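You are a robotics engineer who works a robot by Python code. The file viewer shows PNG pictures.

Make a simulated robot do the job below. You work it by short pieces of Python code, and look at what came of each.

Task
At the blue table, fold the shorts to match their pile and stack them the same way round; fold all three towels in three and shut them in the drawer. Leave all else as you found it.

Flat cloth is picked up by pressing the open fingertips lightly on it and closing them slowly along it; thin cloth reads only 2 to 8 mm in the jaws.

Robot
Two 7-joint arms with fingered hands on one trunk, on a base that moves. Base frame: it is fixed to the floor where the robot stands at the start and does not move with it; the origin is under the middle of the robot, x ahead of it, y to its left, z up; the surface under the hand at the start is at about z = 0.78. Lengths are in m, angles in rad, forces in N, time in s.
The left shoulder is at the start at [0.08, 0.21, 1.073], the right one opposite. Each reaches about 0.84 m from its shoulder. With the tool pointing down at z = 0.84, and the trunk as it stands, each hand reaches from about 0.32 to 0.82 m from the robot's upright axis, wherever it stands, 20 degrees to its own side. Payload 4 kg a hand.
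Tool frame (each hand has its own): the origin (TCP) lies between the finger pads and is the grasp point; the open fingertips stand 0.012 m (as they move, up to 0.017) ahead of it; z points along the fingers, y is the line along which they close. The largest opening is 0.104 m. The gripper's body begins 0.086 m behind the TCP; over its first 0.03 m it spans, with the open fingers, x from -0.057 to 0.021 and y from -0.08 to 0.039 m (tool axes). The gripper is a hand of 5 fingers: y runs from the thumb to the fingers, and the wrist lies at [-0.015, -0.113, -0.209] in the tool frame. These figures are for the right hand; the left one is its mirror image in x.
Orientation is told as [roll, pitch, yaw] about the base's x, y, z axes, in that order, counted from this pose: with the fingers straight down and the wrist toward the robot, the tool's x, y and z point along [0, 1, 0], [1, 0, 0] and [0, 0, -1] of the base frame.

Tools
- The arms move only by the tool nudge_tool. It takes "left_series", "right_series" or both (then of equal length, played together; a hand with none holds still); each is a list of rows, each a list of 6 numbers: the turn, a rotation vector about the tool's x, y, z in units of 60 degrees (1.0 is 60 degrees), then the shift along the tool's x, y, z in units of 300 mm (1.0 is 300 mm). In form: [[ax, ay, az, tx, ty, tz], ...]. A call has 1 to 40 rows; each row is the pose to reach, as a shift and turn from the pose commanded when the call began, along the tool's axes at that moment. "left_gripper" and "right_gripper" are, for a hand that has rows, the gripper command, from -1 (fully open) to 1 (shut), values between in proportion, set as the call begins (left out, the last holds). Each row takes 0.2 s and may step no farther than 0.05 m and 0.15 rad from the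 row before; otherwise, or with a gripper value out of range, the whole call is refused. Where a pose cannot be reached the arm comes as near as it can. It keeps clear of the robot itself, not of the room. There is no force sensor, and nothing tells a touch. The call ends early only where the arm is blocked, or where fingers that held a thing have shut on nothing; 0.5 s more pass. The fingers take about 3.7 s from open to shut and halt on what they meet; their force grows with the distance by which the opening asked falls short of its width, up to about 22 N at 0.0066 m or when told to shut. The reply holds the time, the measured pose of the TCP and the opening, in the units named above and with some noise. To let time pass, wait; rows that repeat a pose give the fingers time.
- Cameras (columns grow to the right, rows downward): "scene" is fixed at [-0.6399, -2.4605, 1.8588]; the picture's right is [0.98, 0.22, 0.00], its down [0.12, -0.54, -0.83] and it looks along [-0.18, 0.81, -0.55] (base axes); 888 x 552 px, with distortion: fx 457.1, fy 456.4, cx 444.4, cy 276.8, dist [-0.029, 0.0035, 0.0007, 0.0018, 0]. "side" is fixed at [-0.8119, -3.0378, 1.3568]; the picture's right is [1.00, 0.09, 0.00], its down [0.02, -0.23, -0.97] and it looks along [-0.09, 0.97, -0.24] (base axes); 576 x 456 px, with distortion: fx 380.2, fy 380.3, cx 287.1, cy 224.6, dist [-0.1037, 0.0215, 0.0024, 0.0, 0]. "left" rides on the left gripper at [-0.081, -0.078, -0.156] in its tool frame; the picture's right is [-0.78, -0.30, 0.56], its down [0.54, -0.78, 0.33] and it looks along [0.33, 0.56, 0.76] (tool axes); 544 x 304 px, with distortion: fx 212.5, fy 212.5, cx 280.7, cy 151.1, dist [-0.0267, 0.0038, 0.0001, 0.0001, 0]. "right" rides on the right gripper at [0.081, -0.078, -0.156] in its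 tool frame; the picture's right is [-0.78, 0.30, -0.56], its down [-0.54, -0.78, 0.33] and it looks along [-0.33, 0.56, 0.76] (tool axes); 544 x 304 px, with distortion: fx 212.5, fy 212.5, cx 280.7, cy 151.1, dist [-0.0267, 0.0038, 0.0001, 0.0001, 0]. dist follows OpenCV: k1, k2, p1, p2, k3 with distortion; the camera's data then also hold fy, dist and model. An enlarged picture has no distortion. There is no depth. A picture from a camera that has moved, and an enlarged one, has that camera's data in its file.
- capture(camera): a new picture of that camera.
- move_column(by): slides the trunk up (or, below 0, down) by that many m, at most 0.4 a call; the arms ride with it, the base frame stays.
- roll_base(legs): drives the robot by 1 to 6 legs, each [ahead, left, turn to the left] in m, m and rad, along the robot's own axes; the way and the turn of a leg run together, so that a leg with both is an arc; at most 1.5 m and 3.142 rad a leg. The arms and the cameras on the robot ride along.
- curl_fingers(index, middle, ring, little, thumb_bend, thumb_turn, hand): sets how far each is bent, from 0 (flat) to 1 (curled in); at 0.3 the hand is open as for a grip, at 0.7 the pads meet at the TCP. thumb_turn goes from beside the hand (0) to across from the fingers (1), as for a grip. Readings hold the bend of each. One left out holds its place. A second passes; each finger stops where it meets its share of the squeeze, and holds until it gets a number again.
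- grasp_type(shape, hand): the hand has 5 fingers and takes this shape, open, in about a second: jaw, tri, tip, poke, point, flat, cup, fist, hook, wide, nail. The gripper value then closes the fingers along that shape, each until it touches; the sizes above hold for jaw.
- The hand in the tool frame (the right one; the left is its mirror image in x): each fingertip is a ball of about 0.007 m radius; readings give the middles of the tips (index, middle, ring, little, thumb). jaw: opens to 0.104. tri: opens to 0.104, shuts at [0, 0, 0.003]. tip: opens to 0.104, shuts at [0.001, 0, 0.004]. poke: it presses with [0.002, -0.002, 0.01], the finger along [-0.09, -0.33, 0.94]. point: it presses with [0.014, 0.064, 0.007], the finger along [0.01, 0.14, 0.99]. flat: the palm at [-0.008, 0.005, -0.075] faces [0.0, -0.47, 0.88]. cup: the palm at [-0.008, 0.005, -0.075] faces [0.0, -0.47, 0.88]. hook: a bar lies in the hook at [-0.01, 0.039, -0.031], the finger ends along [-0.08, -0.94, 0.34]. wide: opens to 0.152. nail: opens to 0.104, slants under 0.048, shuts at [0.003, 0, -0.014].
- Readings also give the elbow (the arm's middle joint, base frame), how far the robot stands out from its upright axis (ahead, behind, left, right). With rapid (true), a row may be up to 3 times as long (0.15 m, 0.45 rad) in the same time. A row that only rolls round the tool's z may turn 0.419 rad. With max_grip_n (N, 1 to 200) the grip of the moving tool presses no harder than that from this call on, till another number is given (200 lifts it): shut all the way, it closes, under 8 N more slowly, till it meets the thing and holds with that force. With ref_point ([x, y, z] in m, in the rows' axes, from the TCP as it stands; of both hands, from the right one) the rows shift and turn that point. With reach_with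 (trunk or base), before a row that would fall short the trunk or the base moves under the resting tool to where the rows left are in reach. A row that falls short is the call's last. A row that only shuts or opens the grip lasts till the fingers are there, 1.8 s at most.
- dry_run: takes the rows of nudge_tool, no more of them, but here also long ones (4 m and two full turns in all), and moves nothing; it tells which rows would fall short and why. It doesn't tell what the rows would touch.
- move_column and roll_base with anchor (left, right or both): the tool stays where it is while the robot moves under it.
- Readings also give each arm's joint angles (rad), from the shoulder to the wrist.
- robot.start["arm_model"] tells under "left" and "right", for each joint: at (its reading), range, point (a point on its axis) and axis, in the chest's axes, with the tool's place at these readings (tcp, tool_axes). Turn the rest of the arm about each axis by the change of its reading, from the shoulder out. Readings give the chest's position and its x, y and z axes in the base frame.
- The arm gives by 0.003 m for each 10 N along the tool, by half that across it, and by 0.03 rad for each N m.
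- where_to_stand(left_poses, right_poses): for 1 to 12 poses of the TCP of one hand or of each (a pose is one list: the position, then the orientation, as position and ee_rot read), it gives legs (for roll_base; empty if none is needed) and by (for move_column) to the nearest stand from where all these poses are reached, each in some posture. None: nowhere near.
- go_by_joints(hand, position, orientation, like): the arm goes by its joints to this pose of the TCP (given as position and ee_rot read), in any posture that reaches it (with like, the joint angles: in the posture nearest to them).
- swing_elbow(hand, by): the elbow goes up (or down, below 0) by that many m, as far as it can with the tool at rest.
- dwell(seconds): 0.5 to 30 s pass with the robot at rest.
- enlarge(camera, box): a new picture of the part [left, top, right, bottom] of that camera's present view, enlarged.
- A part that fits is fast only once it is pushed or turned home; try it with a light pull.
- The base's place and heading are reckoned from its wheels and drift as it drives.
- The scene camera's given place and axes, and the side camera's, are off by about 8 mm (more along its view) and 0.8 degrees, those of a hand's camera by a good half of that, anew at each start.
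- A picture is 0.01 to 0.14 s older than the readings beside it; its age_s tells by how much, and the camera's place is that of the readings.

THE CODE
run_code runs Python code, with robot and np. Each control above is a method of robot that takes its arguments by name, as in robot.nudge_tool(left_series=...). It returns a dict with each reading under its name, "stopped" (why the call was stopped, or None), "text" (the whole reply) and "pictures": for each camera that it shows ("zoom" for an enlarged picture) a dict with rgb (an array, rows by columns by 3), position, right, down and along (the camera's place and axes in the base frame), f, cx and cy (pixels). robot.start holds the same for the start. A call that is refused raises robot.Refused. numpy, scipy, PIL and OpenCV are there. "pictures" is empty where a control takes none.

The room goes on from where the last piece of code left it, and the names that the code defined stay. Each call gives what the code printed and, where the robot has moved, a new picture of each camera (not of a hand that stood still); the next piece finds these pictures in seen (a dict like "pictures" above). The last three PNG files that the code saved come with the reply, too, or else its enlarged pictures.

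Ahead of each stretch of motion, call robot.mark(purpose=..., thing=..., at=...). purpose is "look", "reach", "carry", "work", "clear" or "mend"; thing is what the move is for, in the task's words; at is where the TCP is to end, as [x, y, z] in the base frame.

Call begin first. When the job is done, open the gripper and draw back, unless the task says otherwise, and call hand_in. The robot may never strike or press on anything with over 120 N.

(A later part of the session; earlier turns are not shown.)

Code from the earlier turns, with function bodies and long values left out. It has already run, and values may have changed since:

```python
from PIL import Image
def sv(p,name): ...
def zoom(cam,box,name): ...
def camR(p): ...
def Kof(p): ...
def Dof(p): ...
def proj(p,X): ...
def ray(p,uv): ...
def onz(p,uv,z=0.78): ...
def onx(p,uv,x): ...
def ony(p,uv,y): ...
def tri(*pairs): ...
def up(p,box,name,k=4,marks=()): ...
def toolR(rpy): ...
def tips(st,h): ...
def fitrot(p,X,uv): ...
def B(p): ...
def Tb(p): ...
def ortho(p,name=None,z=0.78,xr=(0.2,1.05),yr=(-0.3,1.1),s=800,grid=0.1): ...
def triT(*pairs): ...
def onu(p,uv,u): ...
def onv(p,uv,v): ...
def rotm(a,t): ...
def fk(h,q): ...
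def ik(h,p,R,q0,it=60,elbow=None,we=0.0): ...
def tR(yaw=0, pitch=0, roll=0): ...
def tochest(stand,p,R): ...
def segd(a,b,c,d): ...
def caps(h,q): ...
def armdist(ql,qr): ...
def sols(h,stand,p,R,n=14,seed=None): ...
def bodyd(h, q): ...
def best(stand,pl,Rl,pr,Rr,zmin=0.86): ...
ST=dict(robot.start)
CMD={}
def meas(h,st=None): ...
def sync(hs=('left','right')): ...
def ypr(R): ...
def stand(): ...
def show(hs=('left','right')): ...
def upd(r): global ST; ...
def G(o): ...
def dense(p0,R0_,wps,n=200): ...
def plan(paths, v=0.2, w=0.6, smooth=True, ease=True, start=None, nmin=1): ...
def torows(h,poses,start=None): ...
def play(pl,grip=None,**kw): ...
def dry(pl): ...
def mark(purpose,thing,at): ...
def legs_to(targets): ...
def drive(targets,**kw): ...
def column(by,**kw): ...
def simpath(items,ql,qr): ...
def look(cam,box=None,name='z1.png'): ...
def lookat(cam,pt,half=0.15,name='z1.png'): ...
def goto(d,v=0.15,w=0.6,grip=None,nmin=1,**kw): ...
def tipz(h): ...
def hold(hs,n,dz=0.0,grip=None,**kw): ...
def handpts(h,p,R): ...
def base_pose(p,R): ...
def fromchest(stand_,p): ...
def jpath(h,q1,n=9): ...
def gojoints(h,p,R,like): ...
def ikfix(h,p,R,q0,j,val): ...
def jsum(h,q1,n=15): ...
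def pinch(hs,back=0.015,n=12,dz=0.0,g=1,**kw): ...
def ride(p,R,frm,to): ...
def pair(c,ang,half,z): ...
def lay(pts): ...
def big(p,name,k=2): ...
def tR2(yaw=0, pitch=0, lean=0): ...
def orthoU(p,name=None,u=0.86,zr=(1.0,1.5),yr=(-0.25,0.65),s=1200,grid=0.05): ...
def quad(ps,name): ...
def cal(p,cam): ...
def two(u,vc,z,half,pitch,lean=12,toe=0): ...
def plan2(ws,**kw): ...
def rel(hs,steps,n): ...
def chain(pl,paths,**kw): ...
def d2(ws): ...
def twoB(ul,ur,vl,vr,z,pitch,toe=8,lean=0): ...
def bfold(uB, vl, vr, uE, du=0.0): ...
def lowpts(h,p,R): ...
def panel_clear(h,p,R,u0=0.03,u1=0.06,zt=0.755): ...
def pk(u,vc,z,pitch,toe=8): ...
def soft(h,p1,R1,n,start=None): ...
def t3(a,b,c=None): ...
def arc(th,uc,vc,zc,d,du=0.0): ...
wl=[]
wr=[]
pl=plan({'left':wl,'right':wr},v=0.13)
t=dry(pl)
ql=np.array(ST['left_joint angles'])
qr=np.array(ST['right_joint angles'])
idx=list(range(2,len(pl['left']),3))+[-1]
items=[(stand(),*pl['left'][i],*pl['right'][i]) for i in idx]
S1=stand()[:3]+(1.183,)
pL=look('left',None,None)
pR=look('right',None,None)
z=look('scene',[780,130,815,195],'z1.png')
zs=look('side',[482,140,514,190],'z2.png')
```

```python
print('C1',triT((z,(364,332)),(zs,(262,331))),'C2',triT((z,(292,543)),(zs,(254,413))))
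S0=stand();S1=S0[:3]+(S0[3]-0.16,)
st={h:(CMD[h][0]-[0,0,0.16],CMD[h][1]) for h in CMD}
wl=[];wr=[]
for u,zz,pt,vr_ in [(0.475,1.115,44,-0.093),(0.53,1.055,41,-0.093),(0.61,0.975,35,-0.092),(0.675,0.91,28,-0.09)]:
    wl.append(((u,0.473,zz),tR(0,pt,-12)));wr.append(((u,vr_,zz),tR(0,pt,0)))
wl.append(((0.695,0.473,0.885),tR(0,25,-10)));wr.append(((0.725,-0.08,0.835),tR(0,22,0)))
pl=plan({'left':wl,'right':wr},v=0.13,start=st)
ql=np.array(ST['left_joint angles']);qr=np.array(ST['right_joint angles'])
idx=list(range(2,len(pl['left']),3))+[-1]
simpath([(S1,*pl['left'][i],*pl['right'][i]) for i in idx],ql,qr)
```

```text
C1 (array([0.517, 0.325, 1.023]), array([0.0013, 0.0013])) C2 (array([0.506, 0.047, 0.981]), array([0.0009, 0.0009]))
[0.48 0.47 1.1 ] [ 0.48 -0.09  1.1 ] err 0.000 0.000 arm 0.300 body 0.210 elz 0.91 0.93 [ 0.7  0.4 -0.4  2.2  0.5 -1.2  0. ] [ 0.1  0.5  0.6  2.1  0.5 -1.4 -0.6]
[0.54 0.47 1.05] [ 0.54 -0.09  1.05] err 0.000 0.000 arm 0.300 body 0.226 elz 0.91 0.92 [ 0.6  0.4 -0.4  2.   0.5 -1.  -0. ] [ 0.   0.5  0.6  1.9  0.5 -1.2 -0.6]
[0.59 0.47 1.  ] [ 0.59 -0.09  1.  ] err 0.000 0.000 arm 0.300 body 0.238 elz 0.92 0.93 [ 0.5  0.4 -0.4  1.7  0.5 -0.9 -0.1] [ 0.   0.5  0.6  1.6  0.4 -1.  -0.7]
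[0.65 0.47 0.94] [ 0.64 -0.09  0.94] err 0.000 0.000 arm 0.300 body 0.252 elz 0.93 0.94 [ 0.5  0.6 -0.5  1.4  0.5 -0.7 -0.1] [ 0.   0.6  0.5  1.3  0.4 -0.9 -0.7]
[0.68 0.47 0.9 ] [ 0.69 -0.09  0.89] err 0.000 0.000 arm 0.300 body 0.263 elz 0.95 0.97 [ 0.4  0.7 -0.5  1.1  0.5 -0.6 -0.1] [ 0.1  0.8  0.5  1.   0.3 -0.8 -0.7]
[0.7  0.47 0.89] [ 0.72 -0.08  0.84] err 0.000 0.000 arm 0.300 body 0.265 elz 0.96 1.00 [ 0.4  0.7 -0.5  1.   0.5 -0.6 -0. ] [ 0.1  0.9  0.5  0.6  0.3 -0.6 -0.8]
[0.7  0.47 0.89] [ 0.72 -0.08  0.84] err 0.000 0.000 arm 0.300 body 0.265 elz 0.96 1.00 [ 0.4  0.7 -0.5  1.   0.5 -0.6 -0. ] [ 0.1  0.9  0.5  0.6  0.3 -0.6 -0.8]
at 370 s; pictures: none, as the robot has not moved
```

```python
mark('work','yellow towel',(0.71,0.19,0.86))
r=column(-0.16);show()
if not r.get('stopped'):
    pl=plan({'left':wl,'right':wr},v=0.13)
    t=dry(pl);print(len(pl['left']),t[:100])
    if t.startswith('every'):
        r=play(pl);show()
z=look('scene',[735,160,875,275],'z1.png')
ortho(z,'z2.png',z=0.785,xr=(0.3,0.9),yr=(-0.25,0.65),s=1200,grid=0.05)
```

```text
left [0.5092 0.4727 1.149 ] [ -0.1  44.9 -15.2] err [0. 0. 0.] open 0.0 elbow [0.162 0.556 0.937] q [ 0.62  0.61 -0.35  2.11  0.61 -1.21  0.1 ]
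right [ 0.5088 -0.0931  1.1488] [ 0.  46.1 -0.3] err [0. 0. 0.] open 0.0 elbow [0.222 0.036 0.954] q [ 0.08  0.7   0.56  2.05  0.45 -1.43 -0.53]
stand [-0.038  0.252 -0.04   1.194] t 372.3 stopped None
18 every row is in reach
left fingertips at the last pose, as now bent (base frame): [[0.822, 0.176, 0.
left [0.6963 0.4747 0.8848] [ 0.4 25.3 -9.9] err [ 1.3  1.7 -0.2] open 0.0 elbow [0.21  0.532 0.956] q [ 0.36  0.72 -0.42  1.06  0.49 -0.64 -0.06]
right [ 0.7251 -0.0783  0.8337] [ 0.2 22.1  0.2] err [ 0.1  1.7 -1.3] open 0.0 elbow [0.263 0.027 0.991] q [ 0.1   0.89  0.5   0.66  0.26 -0.6  -0.76]
stand [-0.038  0.252 -0.04   1.193] t 377.0 stopped None
at 377 s; pictures: scene, right, left, side, z1.png, z2.png
```

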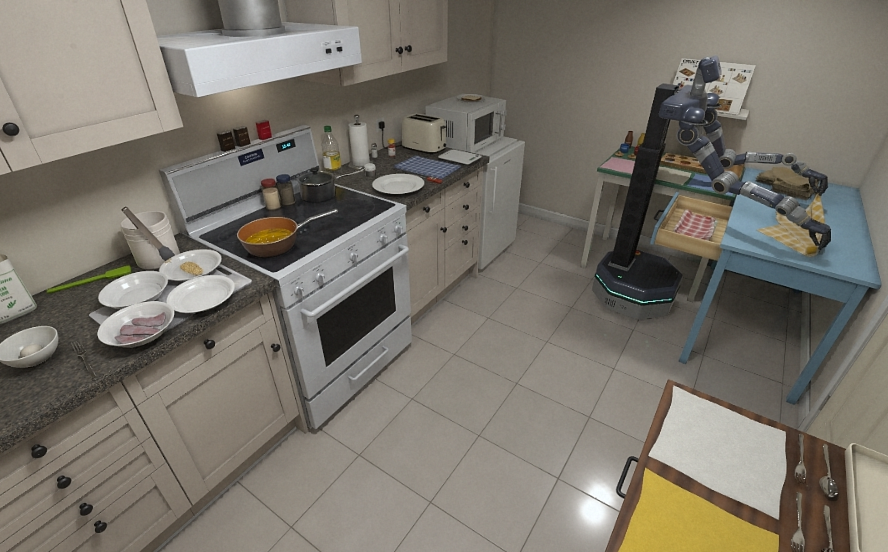

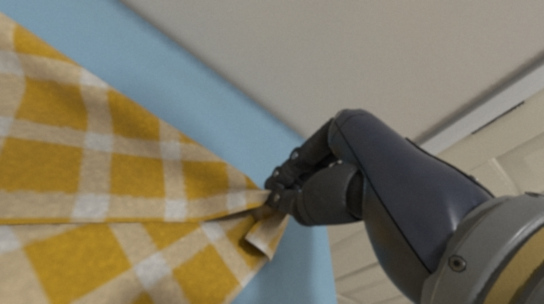

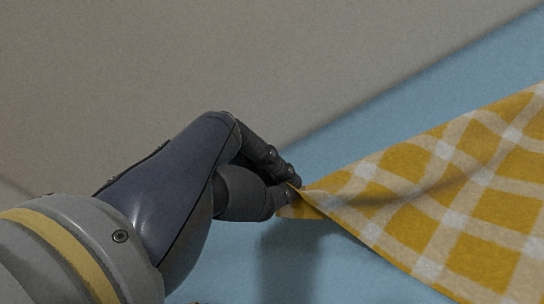

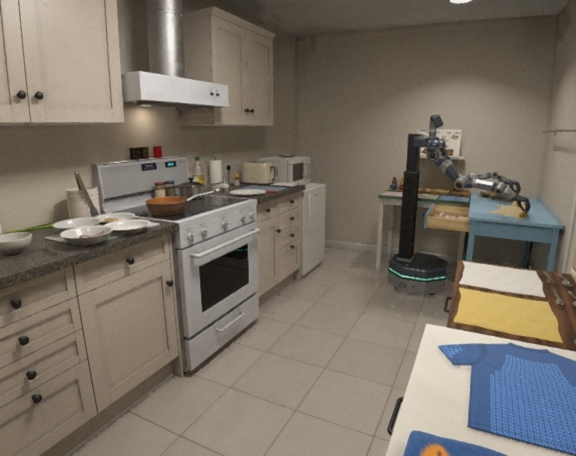

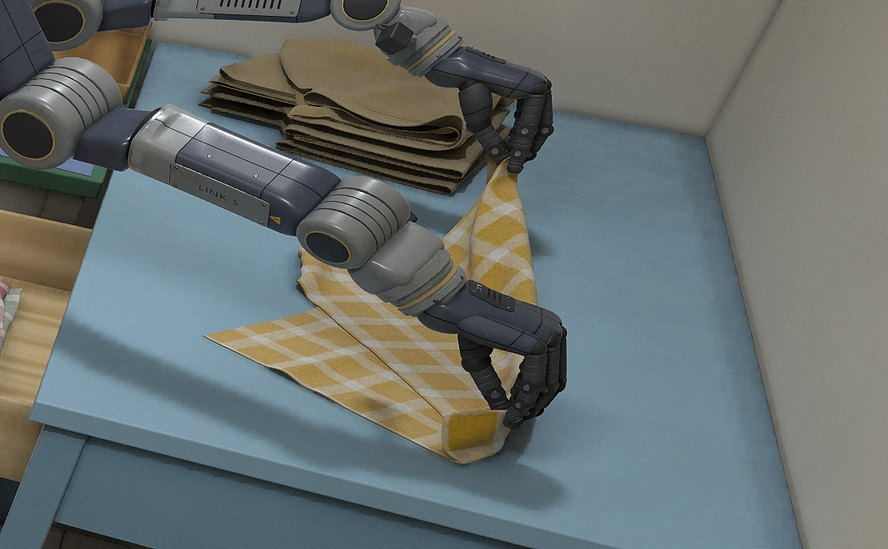

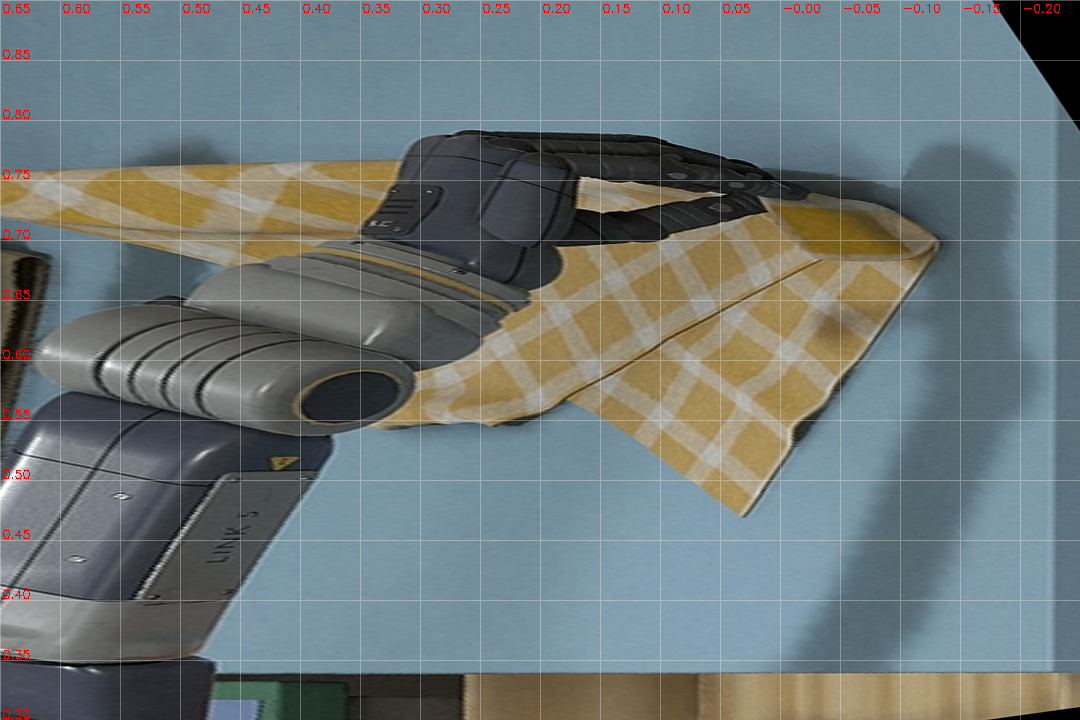

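```python
z=look('scene',[768,195,803,230],'z1.png');zs=look('side',[482,195,522,222],'z2.png')
```

```text
at 377 s; pictures: z1.png, z2.png
```

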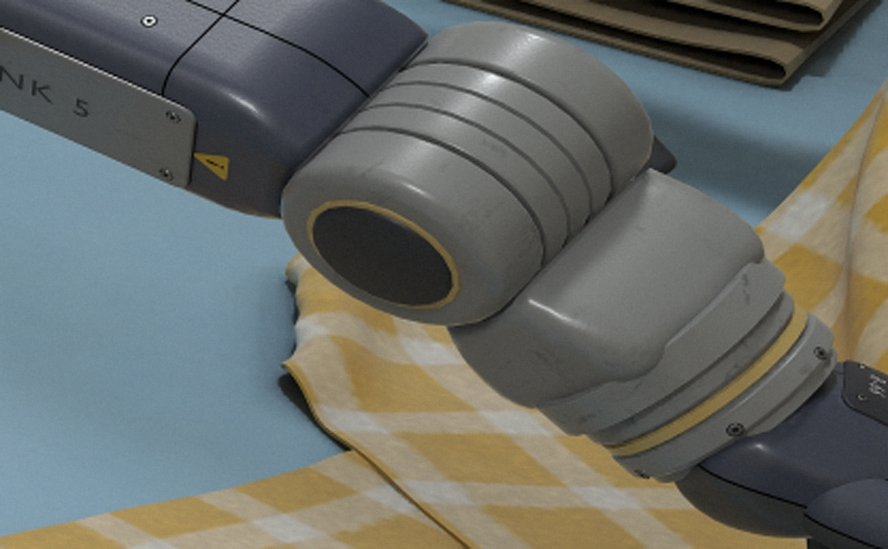

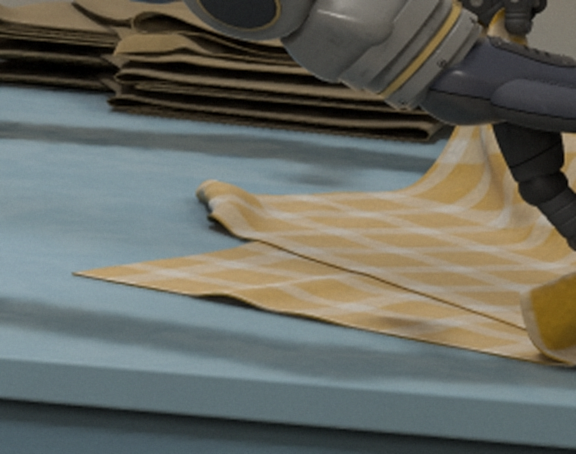

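```python
wl=[];wr=[]
for u,zz,pt in [(0.66,0.955,28),(0.58,1.02,33),(0.50,1.005,32),(0.44,0.935,26),(0.405,0.865,20)]:
    wl.append(((u,0.473,zz),tR(0,pt,-10)));wr.append(((u+0.008,-0.088,zz-0.008),tR(0,pt,0)))
pl=plan({'left':wl,'right':wr},v=0.16)
t=dry(pl);print(len(pl['left']),t[:100])
ql=np.array(ST['left_joint angles']);qr=np.array(ST['right_joint angles'])
idx=list(range(2,len(pl['left']),3))+[-1]
simpath([(stand(),*pl['left'][i],*pl['right'][i]) for i in idx],ql,qr)
if t.startswith('every'):
    mark('mend','yellow towel',(0.41,0.19,0.86))
    r=play(pl);show()
z=look('scene',[725,160,865,275],'z1.png')
ortho(z,'z2.png',z=0.785,xr=(0.3,0.9),yr=(-0.25,0.65),s=1200,grid=0.05)
```

```text
17 every row is in reach
left fingertips at the last pose, as now bent (base frame): [[0.552, 0.282, 0.
[0.68 0.47 0.93] [ 0.7  -0.09  0.91] err 0.000 0.000 arm 0.300 body 0.262 elz 0.95 0.98 [ 0.4  0.7 -0.4  1.2  0.4 -0.7 -0. ] [ 0.1  0.8  0.5  1.   0.2 -0.8 -0.7]
[0.64 0.47 0.99] [ 0.64 -0.09  0.98] err 0.000 0.000 arm 0.300 body 0.257 elz 0.94 0.96 [ 0.4  0.6 -0.4  1.5  0.4 -0.9  0. ] [ 0.   0.7  0.5  1.4  0.3 -1.  -0.6]
[0.55 0.47 1.02] [ 0.56 -0.09  1.01] err 0.000 0.000 arm 0.300 body 0.237 elz 0.92 0.93 [ 0.5  0.5 -0.4  1.9  0.4 -1.1  0. ] [-0.   0.6  0.6  1.8  0.4 -1.2 -0.6]
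[0.47 0.47 0.99] [ 0.48 -0.09  0.98] err 0.000 0.000 arm 0.300 body 0.191 elz 0.89 0.90 [ 0.6  0.2 -0.4  2.1  0.4 -1.1 -0.1] [-0.   0.3  0.6  2.   0.5 -1.3 -0.6]
[0.42 0.47 0.91] [ 0.43 -0.09  0.9 ] err 0.000 0.000 arm 0.260 body 0.141 elz 0.90 0.89 [ 0.7 -0.1 -0.4  2.1  0.5 -1.1 -0.3] [-0.   0.   0.7  2.   0.6 -1.2 -0.6]
[0.4  0.47 0.86] [ 0.41 -0.09  0.86] err 0.000 0.000 arm 0.241 body 0.122 elz 0.90 0.89 [ 0.7 -0.2 -0.4  2.1  0.5 -1.  -0.4] [-0.1 -0.1  0.7  2.   0.6 -1.1 -0.6]
left [0.4057 0.4733 0.8637] [ 0.3 20.2 -9.8] err [ 0.7  0.3 -1.3] open 0.0 elbow [-0.028  0.41   0.905] q [ 0.69 -0.22 -0.31  2.09  0.49 -1.03 -0.45]
right [ 0.413  -0.0867  0.8564] [-0.1 19.7  0.3] err [ 0.   1.3 -0.6] open 0.0 elbow [0.005 0.05  0.895] q [-0.01 -0.07  0.62  1.97  0.6  -1.08 -0.63]
stand [-0.038  0.252 -0.04   1.193] t 381.0 stopped None
at 381 s; pictures: scene, right, left, side, z1.png, z2.png
```

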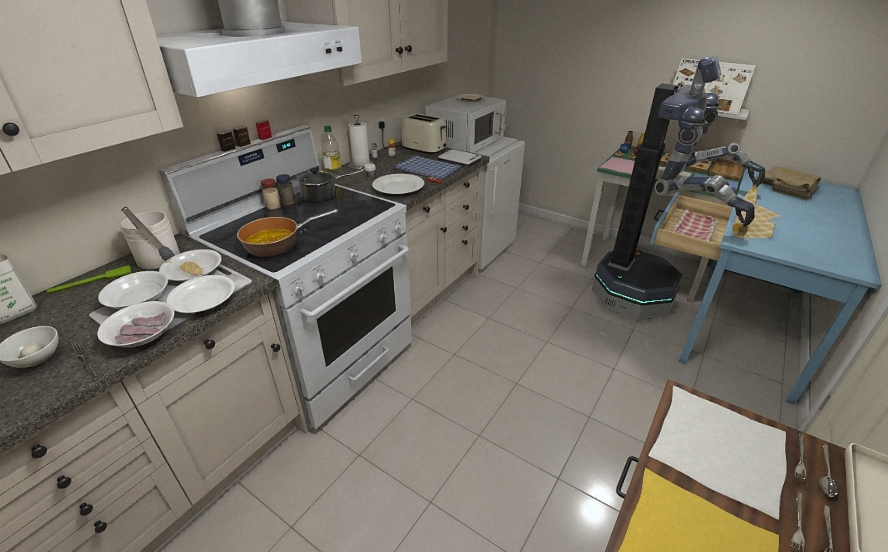

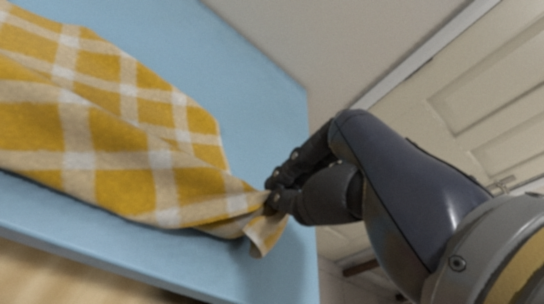

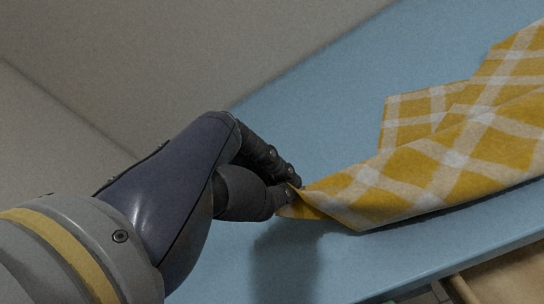

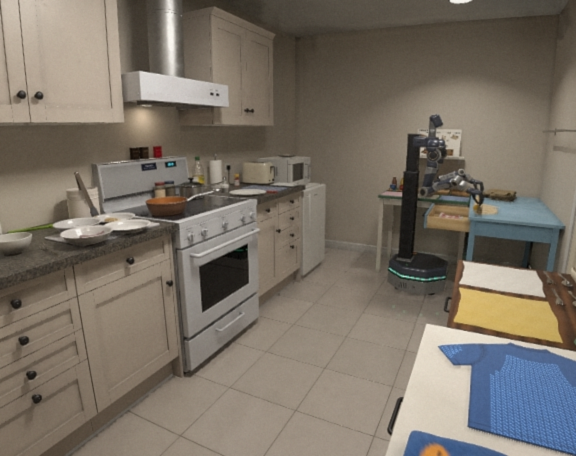

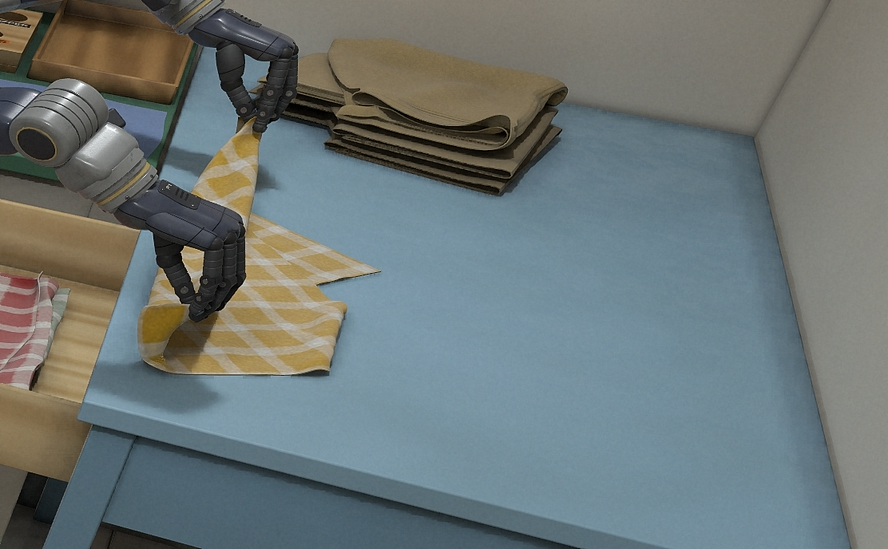

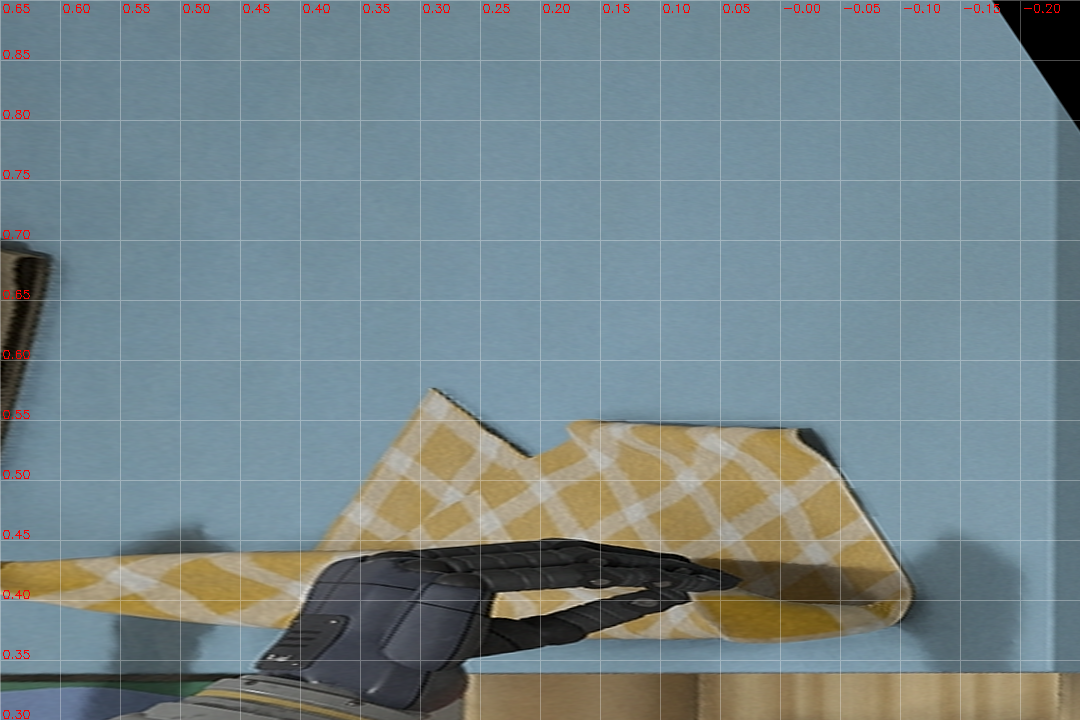

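```python
pl=rel(['right'],(0.004,0,0.0),4)
pl=chain(pl,{'right':[((0.435,-0.075,0.895),tR(3,18,0)),((0.50,0.08,0.905),tR(24,12,0)),((0.548,0.25,0.875),tR(46,5,0)),((0.553,0.295,0.84),tR(53,2,0))]},v=0.22)
t=dry(pl);print(len(pl['right']),t[:100])
ql=np.array(ST['left_joint angles']);qr=np.array(ST['right_joint angles'])
idx=list(range(4,len(pl['right']),3))+[-1]
simpath([(stand(),*CMD['left'],*pl['right'][i]) for i in idx],ql,qr)
if t.startswith('every'):
    mark('reach','yellow towel',(0.553,0.295,0.84))
    r=play(pl,grip={'right':G(0.038)});show()
z=look('scene',[725,175,825,260],'z1.png')
pL=look('left',None,None);pR=look('right',None,None)
a=ortho(pL,None,z=0.783,xr=(0.45,0.65),yr=(0.2,0.42),s=3500,grid=0.02);b=ortho(pR,None,z=0.783,xr=(0.45,0.65),yr=(0.2,0.42),s=3500,grid=0.02)
Image.fromarray(np.hstack([a,b])).save('z2.png')
```

```text
16 every row is in reach
right fingertips at the last pose, as now bent (base frame): [[0.62, 0.081, 0.
[0.4  0.47 0.86] [ 0.43 -0.08  0.88] err 0.000 0.000 arm 0.247 body 0.124 elz 0.90 0.89 [ 0.7 -0.2 -0.3  2.1  0.5 -1.  -0.4] [-0.   0.1  0.6  2.   0.5 -1.2 -0.6]
[0.4  0.47 0.86] [0.48 0.01 0.9 ] err 0.000 0.000 arm 0.259 body 0.124 elz 0.90 0.90 [ 0.7 -0.2 -0.3  2.1  0.5 -1.  -0.4] [-0.1  0.3  0.5  1.9  0.4 -1.4 -0.6]
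[0.4  0.47 0.86] [0.52 0.13 0.9 ] err 0.000 0.000 arm 0.237 body 0.124 elz 0.90 0.92 [ 0.7 -0.2 -0.3  2.1  0.5 -1.  -0.4] [-0.3  0.5  0.3  1.7  0.3 -1.4 -0.6]
[0.4  0.47 0.86] [0.55 0.25 0.88] err 0.000 0.000 arm 0.178 body 0.124 elz 0.90 0.95 [ 0.7 -0.2 -0.3  2.1  0.5 -1.  -0.4] [-0.4  0.7  0.2  1.3  0.3 -1.3 -0.6]
[0.4  0.47 0.86] [0.55 0.3  0.84] err 0.000 0.000 arm 0.158 body 0.124 elz 0.90 0.96 [ 0.7 -0.2 -0.3  2.1  0.5 -1.  -0.4] [-0.4  0.7  0.2  1.1  0.3 -1.3 -0.7]
left [0.4056 0.4737 0.8638] [ 0.3 20.1 -9.8] err [ 0.6  0.7 -1.2] open 0.0 elbow [-0.028  0.41   0.905] q [ 0.69 -0.22 -0.31  2.1   0.49 -1.03 -0.45]
right [0.552  0.2963 0.8406] [52.9  1.8  0. ] err [-1.   1.3  0.6] open 0.0374 elbow [0.21  0.125 0.959] q [-0.44  0.74  0.23  1.07  0.27 -1.27 -0.7 ]
stand [-0.038  0.252 -0.04   1.193] t 389.2 stopped None
at 390 s; pictures: scene, right, side, z1.png, z2.png
```

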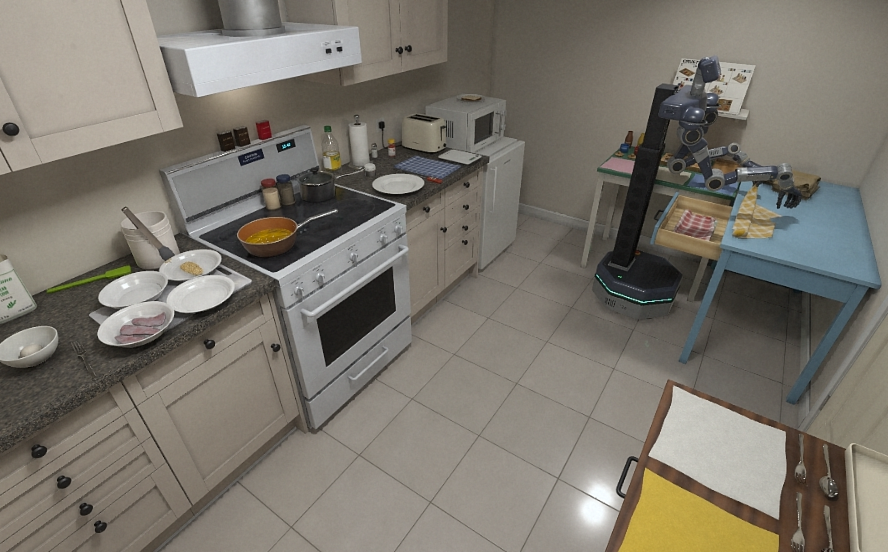

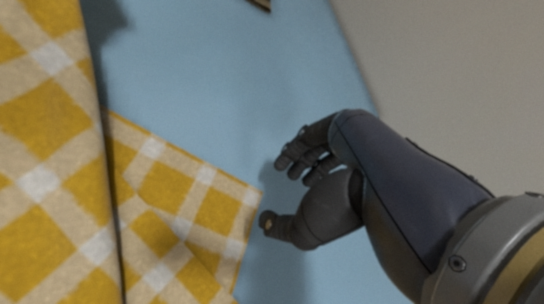

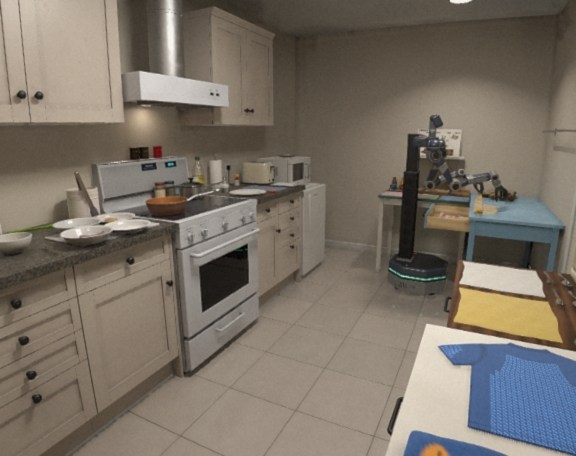

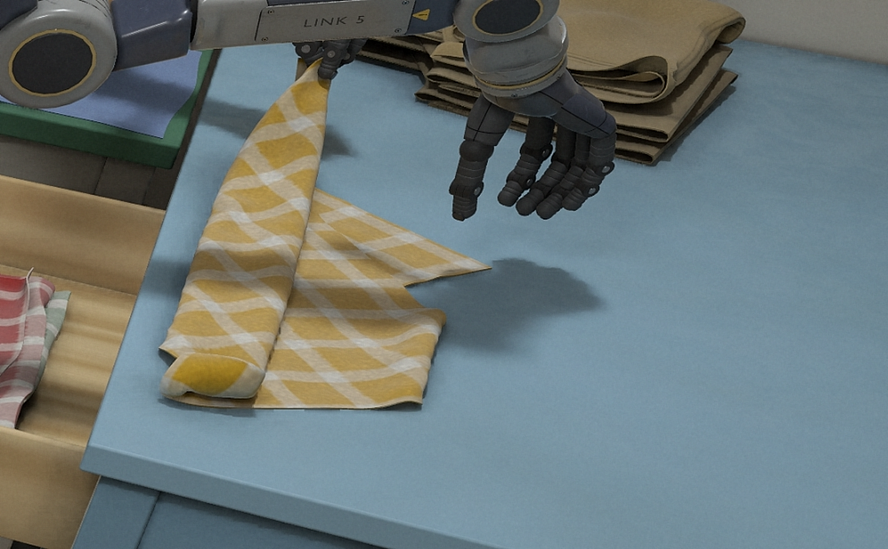

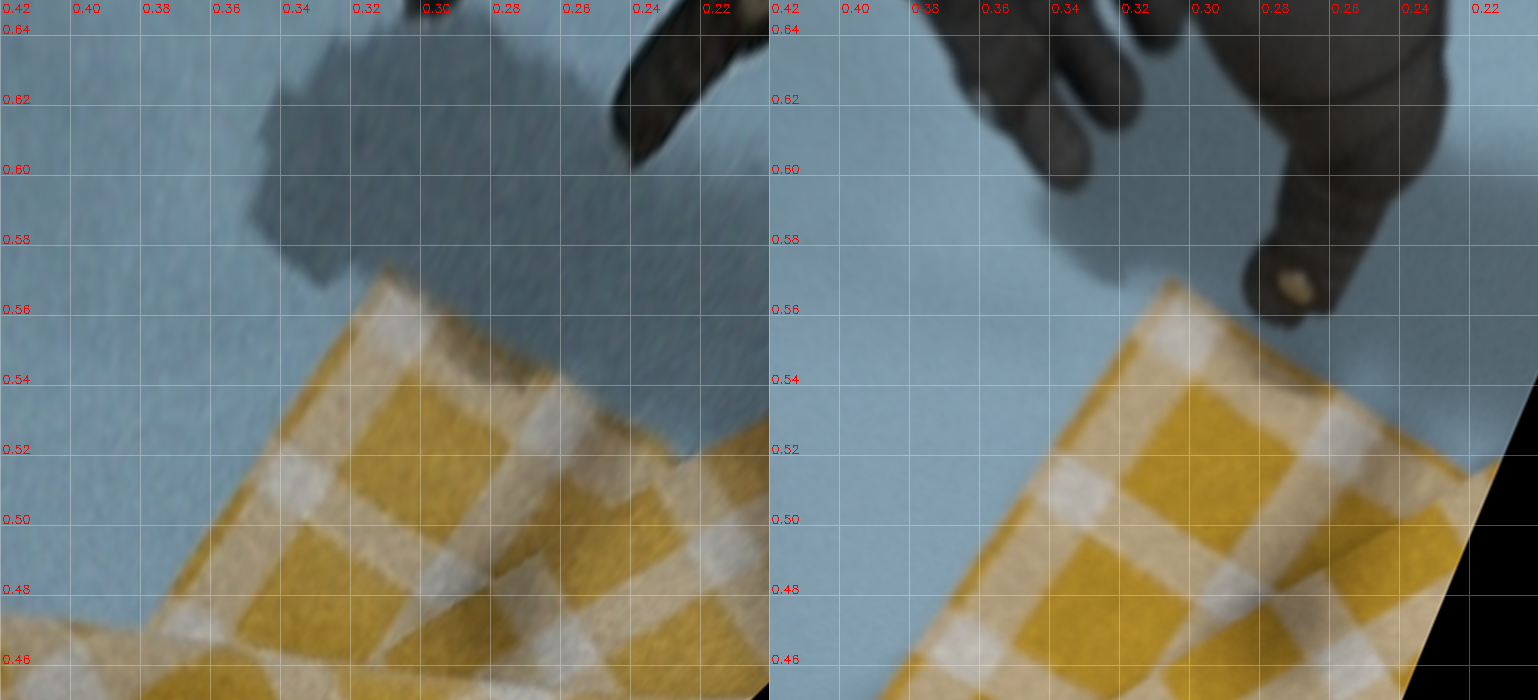

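```python
Rq=tR(55,0,0)
pl=plan({'right':[((0.547,0.311,0.815),Rq),((0.5468,0.3115,0.7905),Rq)]},v=0.06)
t=dry(pl);print(len(pl['right']),t[:30])
if t.startswith('every'):
    mark('reach','yellow towel',(0.5468,0.3115,0.7905))
    r=play(pl);show();print(tipz('right'))
    if not r.get('stopped'):
        r=pinch(['right'],back=0.013,n=9);show()
zr=look('right',[190,110,360,260],'z1.png')
z=look('scene',[760,195,800,232],'z2.png')
zl=look('left',[330,50,450,150],'z3.png')
```

```text
6 every row is in reach
right fi
left [0.4052 0.4737 0.8642] [ 0.3 20.2 -9.8] err [ 0.2  0.7 -0.8] open 0.0 elbow [-0.028  0.41   0.905] q [ 0.69 -0.22 -0.31  2.1   0.49 -1.03 -0.45]
right [0.5465 0.3128 0.7929] [54.9  0.1  0.1] err [-0.3  1.3  2.4] open 0.0376 elbow [0.207 0.127 0.958] q [-0.46  0.74  0.21  0.93  0.28 -1.15 -0.74]
stand [-0.038  0.252 -0.04   1.193] t 394.9 stopped None
[0.7821 0.7821 0.786  0.7978 0.7827]
left [0.4054 0.4737 0.864 ] [ 0.3 20.1 -9.8] err [ 0.4  0.7 -1. ] open 0.0 elbow [-0.028  0.41   0.904] q [ 0.69 -0.22 -0.31  2.1   0.49 -1.03 -0.45]
right [0.5392 0.3026 0.7936] [54.9  0.2  0. ] err [-0.1  1.7  3.1] open 0.0 elbow [0.198 0.121 0.951] q [-0.46  0.7   0.22  1.    0.29 -1.18 -0.74]
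stand [-0.038  0.252 -0.04   1.193] t 397.1 stopped None
at 398 s; pictures: scene, right, side, z1.png, z2.png, z3.png
```

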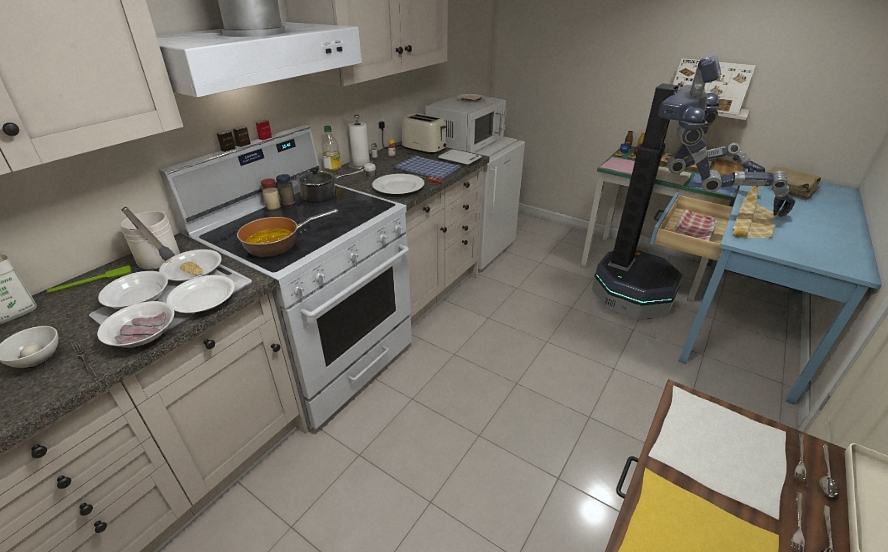

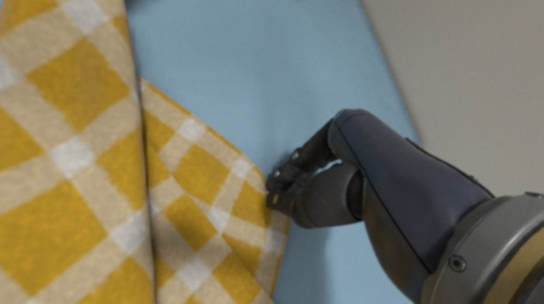

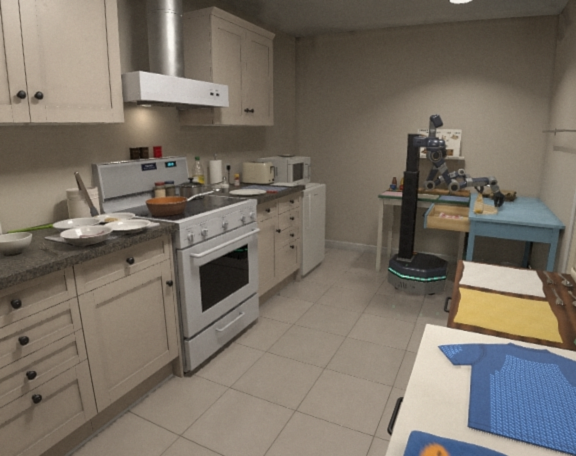

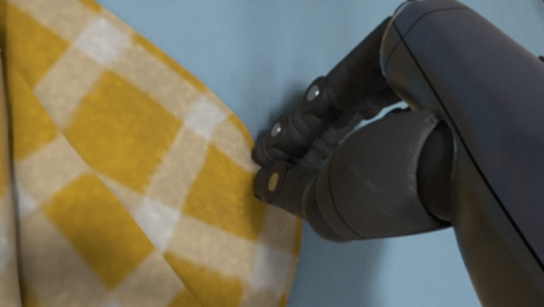

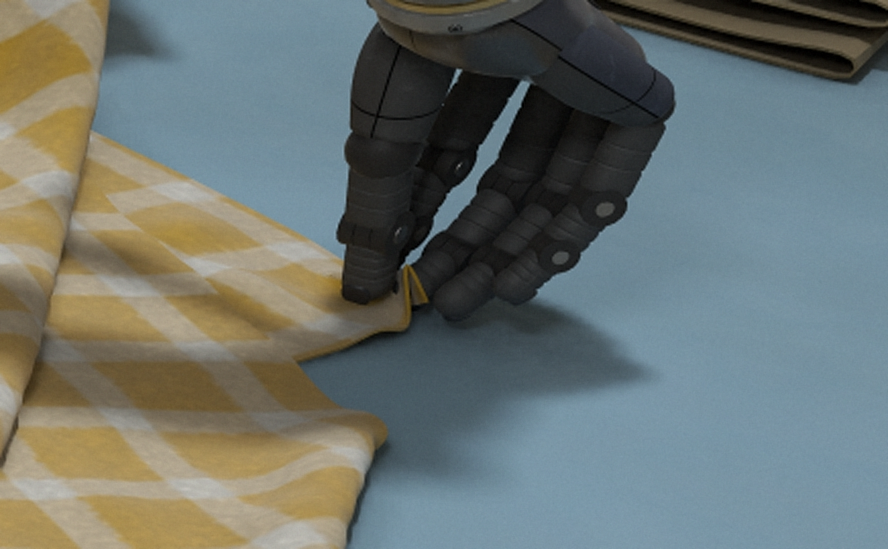

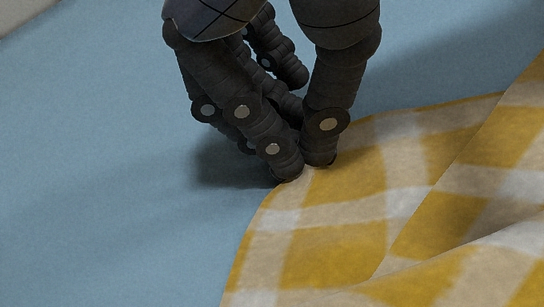

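```python
wl=[((0.415,0.472,0.89),tR(0,21,-8)),((0.445,0.465,0.98),tR(0,28,-5)),((0.48,0.435,1.14),tR(0,42,-2)),((0.475,0.402,1.345),tR(0,60,0))]
wr=[((0.538,0.30,0.835),tR(52,4,0)),((0.53,0.26,0.94),tR(38,18,4)),((0.50,0.165,1.13),tR(15,40,9)),((0.475,0.104,1.345),tR(0,60,12))]
pl=plan({'left':wl,'right':wr},v=0.16)
print([round(float(np.linalg.norm(a[0]-b[0])),3) for a,b in zip(pl['left'],pl['right'])])
t=dry(pl);print(len(pl['left']),t[:200])
ql=np.array(ST['left_joint angles']);qr=np.array(ST['right_joint angles'])
idx=list(range(2,len(pl['left']),3))+[-1]
simpath([(stand(),*pl['left'][i],*pl['right'][i]) for i in idx],ql,qr)
```

```text
[0.226, 0.218, 0.215, 0.218, 0.223, 0.228, 0.233, 0.24, 0.247, 0.255, 0.262, 0.269, 0.275, 0.28, 0.285, 0.289, 0.293, 0.295, 0.297, 0.298]
20 every row is in reach
left fingertips at the last pose, as now bent (base frame): [[0.591, 0.19, 1.345], [0.597, 0.21, 1.343], [0.6, 0.226, 1.343], [0.596, 0.244, 1.351], [0.59, 0.201, 1.341]]
right f
[0.42 0.47 0.91] [0.54 0.29 0.87] err 0.000 0.000 arm 0.126 body 0.144 elz 0.90 0.94 [ 0.7 -0.1 -0.4  2.2  0.3 -1.1 -0.3] [-0.5  0.6  0.3  1.3  0.3 -1.3 -0.6]
[0.45 0.46 0.99] [0.53 0.25 0.95] err 0.000 0.000 arm 0.123 body 0.171 elz 0.89 0.93 [ 0.6  0.1 -0.5  2.2  0.2 -1.2 -0. ] [-0.5  0.6  0.3  1.6  0.3 -1.3 -0.5]
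[0.47 0.45 1.06] [0.52 0.21 1.04] err 0.000 0.000 arm 0.123 body 0.188 elz 0.91 0.93 [ 0.5  0.3 -0.5  2.3  0.2 -1.3  0.1] [-0.5  0.6  0.4  1.9  0.3 -1.4 -0.3]
[0.48 0.44 1.13] [0.5  0.17 1.12] err 0.000 0.000 arm 0.125 body 0.195 elz 0.93 0.94 [ 0.4  0.6 -0.5  2.3  0.1 -1.4  0.3] [-0.4  0.6  0.4  2.1  0.2 -1.4 -0.2]
[0.48 0.42 1.21] [0.49 0.14 1.21] err 0.000 0.000 arm 0.124 body 0.184 elz 0.98 0.98 [ 0.4  0.9 -0.5  2.3  0.1 -1.5  0.4] [-0.4  0.8  0.4  2.2  0.2 -1.5 -0.2]
[0.48 0.41 1.3 ] [0.48 0.11 1.3 ] err 0.000 0.000 arm 0.117 body 0.170 elz 1.05 1.03 [ 0.3  1.1 -0.4  2.2  0.1 -1.6  0.4] [-0.3  1.1  0.3  2.2  0.  -1.6 -0.2]
[0.48 0.4  1.34] [0.47 0.1  1.34] err 0.000 0.000 arm 0.111 body 0.162 elz 1.09 1.06 [ 0.2  1.3 -0.4  2.1  0.1 -1.6  0.4] [-0.3  1.2  0.3  2.1 -0.  -1.6 -0.2]
at 401 s; pictures: scene, side
```

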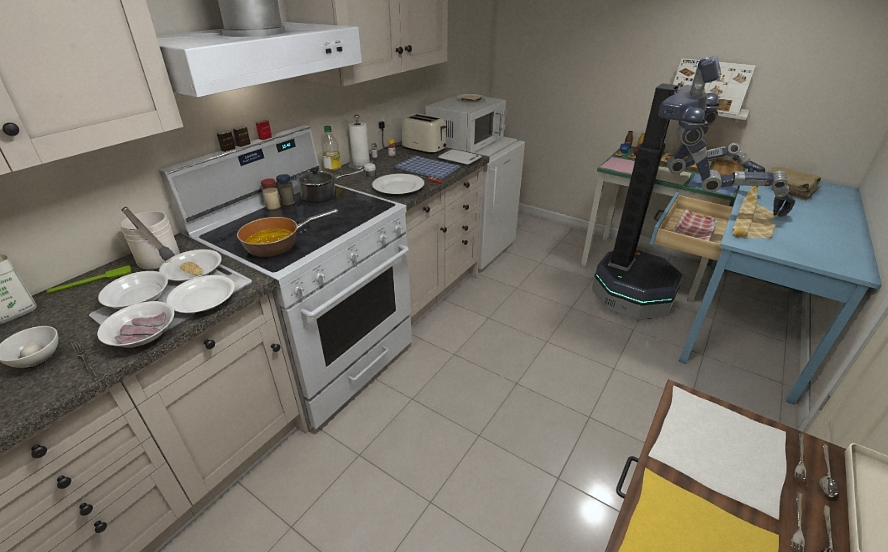

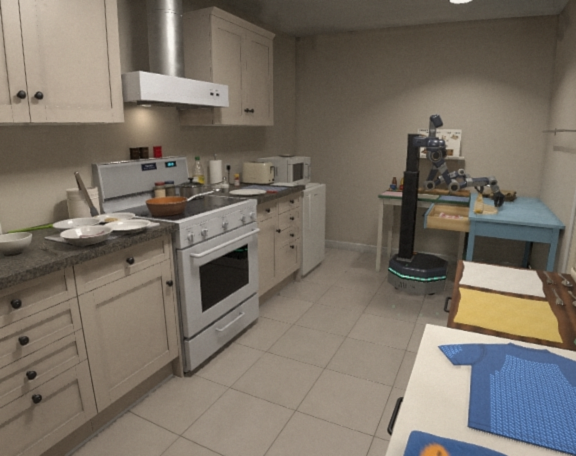

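```python
mark('work','yellow towel',(0.475,0.253,1.345))
r=play({h:pl[h][:4] for h in pl});show()
zr=look('right',[150,90,370,270],'z1.png')
z=look('scene',[745,170,805,230],'z2.png')
```

```text
left [0.4338 0.4703 0.9398] [ 0.3 25.  -6. ] err [ 0.8  1.7 -1. ] open 0.0 elbow [0.012 0.447 0.894] q [ 0.63 -0.04 -0.4   2.2   0.31 -1.13 -0.2 ]
right [0.5339 0.282  0.8969] [44.1 12.3  2.2] err [-0.1  0.9  0.2] open 0.0 elbow [0.176 0.113 0.934] q [-0.47  0.6   0.27  1.42  0.32 -1.28 -0.55]
stand [-0.038  0.252 -0.04   1.193] t 403.1 stopped None
at 404 s; pictures: scene, right, left, side, z1.png, z2.png
```

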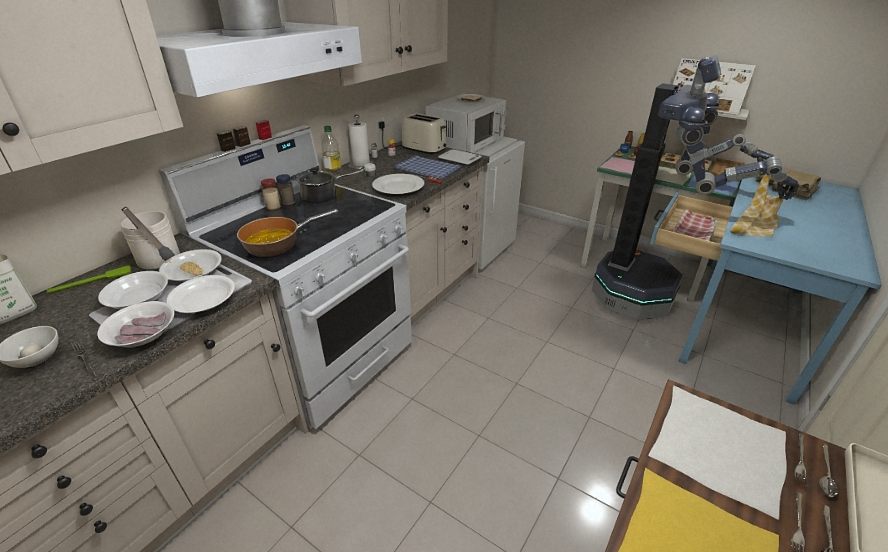

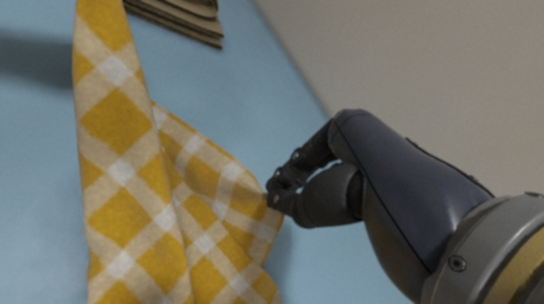

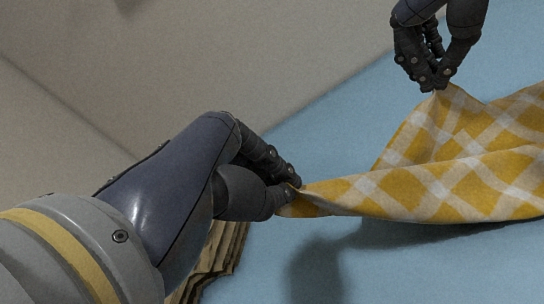

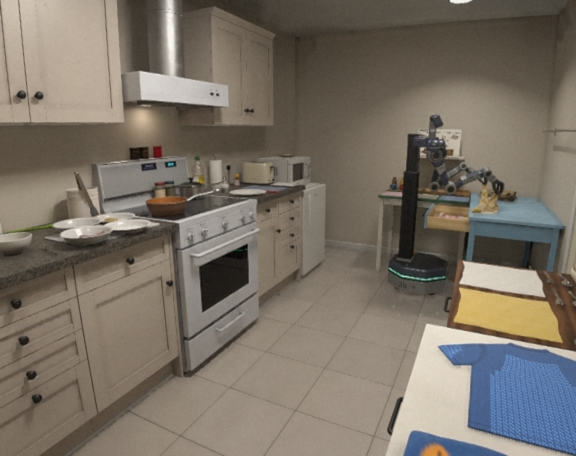

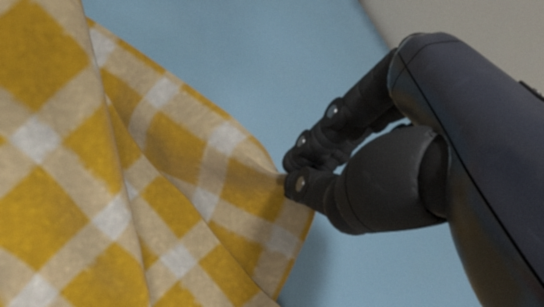

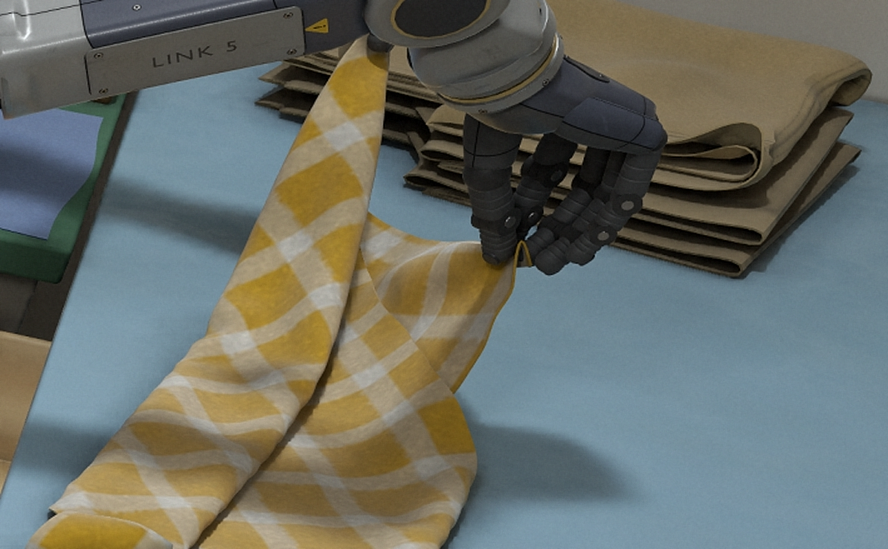

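```python
r=play({h:pl[h][4:] for h in pl});show()
z=look('scene',[735,80,865,240],'z1.png');zs=look('side',[460,110,550,215],'z2.png')
pL=look('left',None,None);pR=look('right',None,None);quad([pL,pR],'z3.png')
```

```text
left [0.4751 0.4017 1.3439] [-0.2 59.9  0.2] err [ 0.1 -0.3 -1.1] open 0.0 elbow [0.311 0.53  1.084] q [ 0.23  1.26 -0.39  2.14  0.05 -1.65  0.39]
right [0.4767 0.1037 1.345 ] [-0.2 59.8 12.4] err [ 1.7 -0.3  0. ] open 0.0 elbow [0.297 0.132 1.067] q [-0.33  1.2   0.27  2.14 -0.02 -1.61 -0.15]
stand [-0.038  0.252 -0.04   1.194] t 410.4 stopped None
tile 544 304
at 412 s; pictures: scene, right, left, side, z1.png, z2.png, z3.png
```

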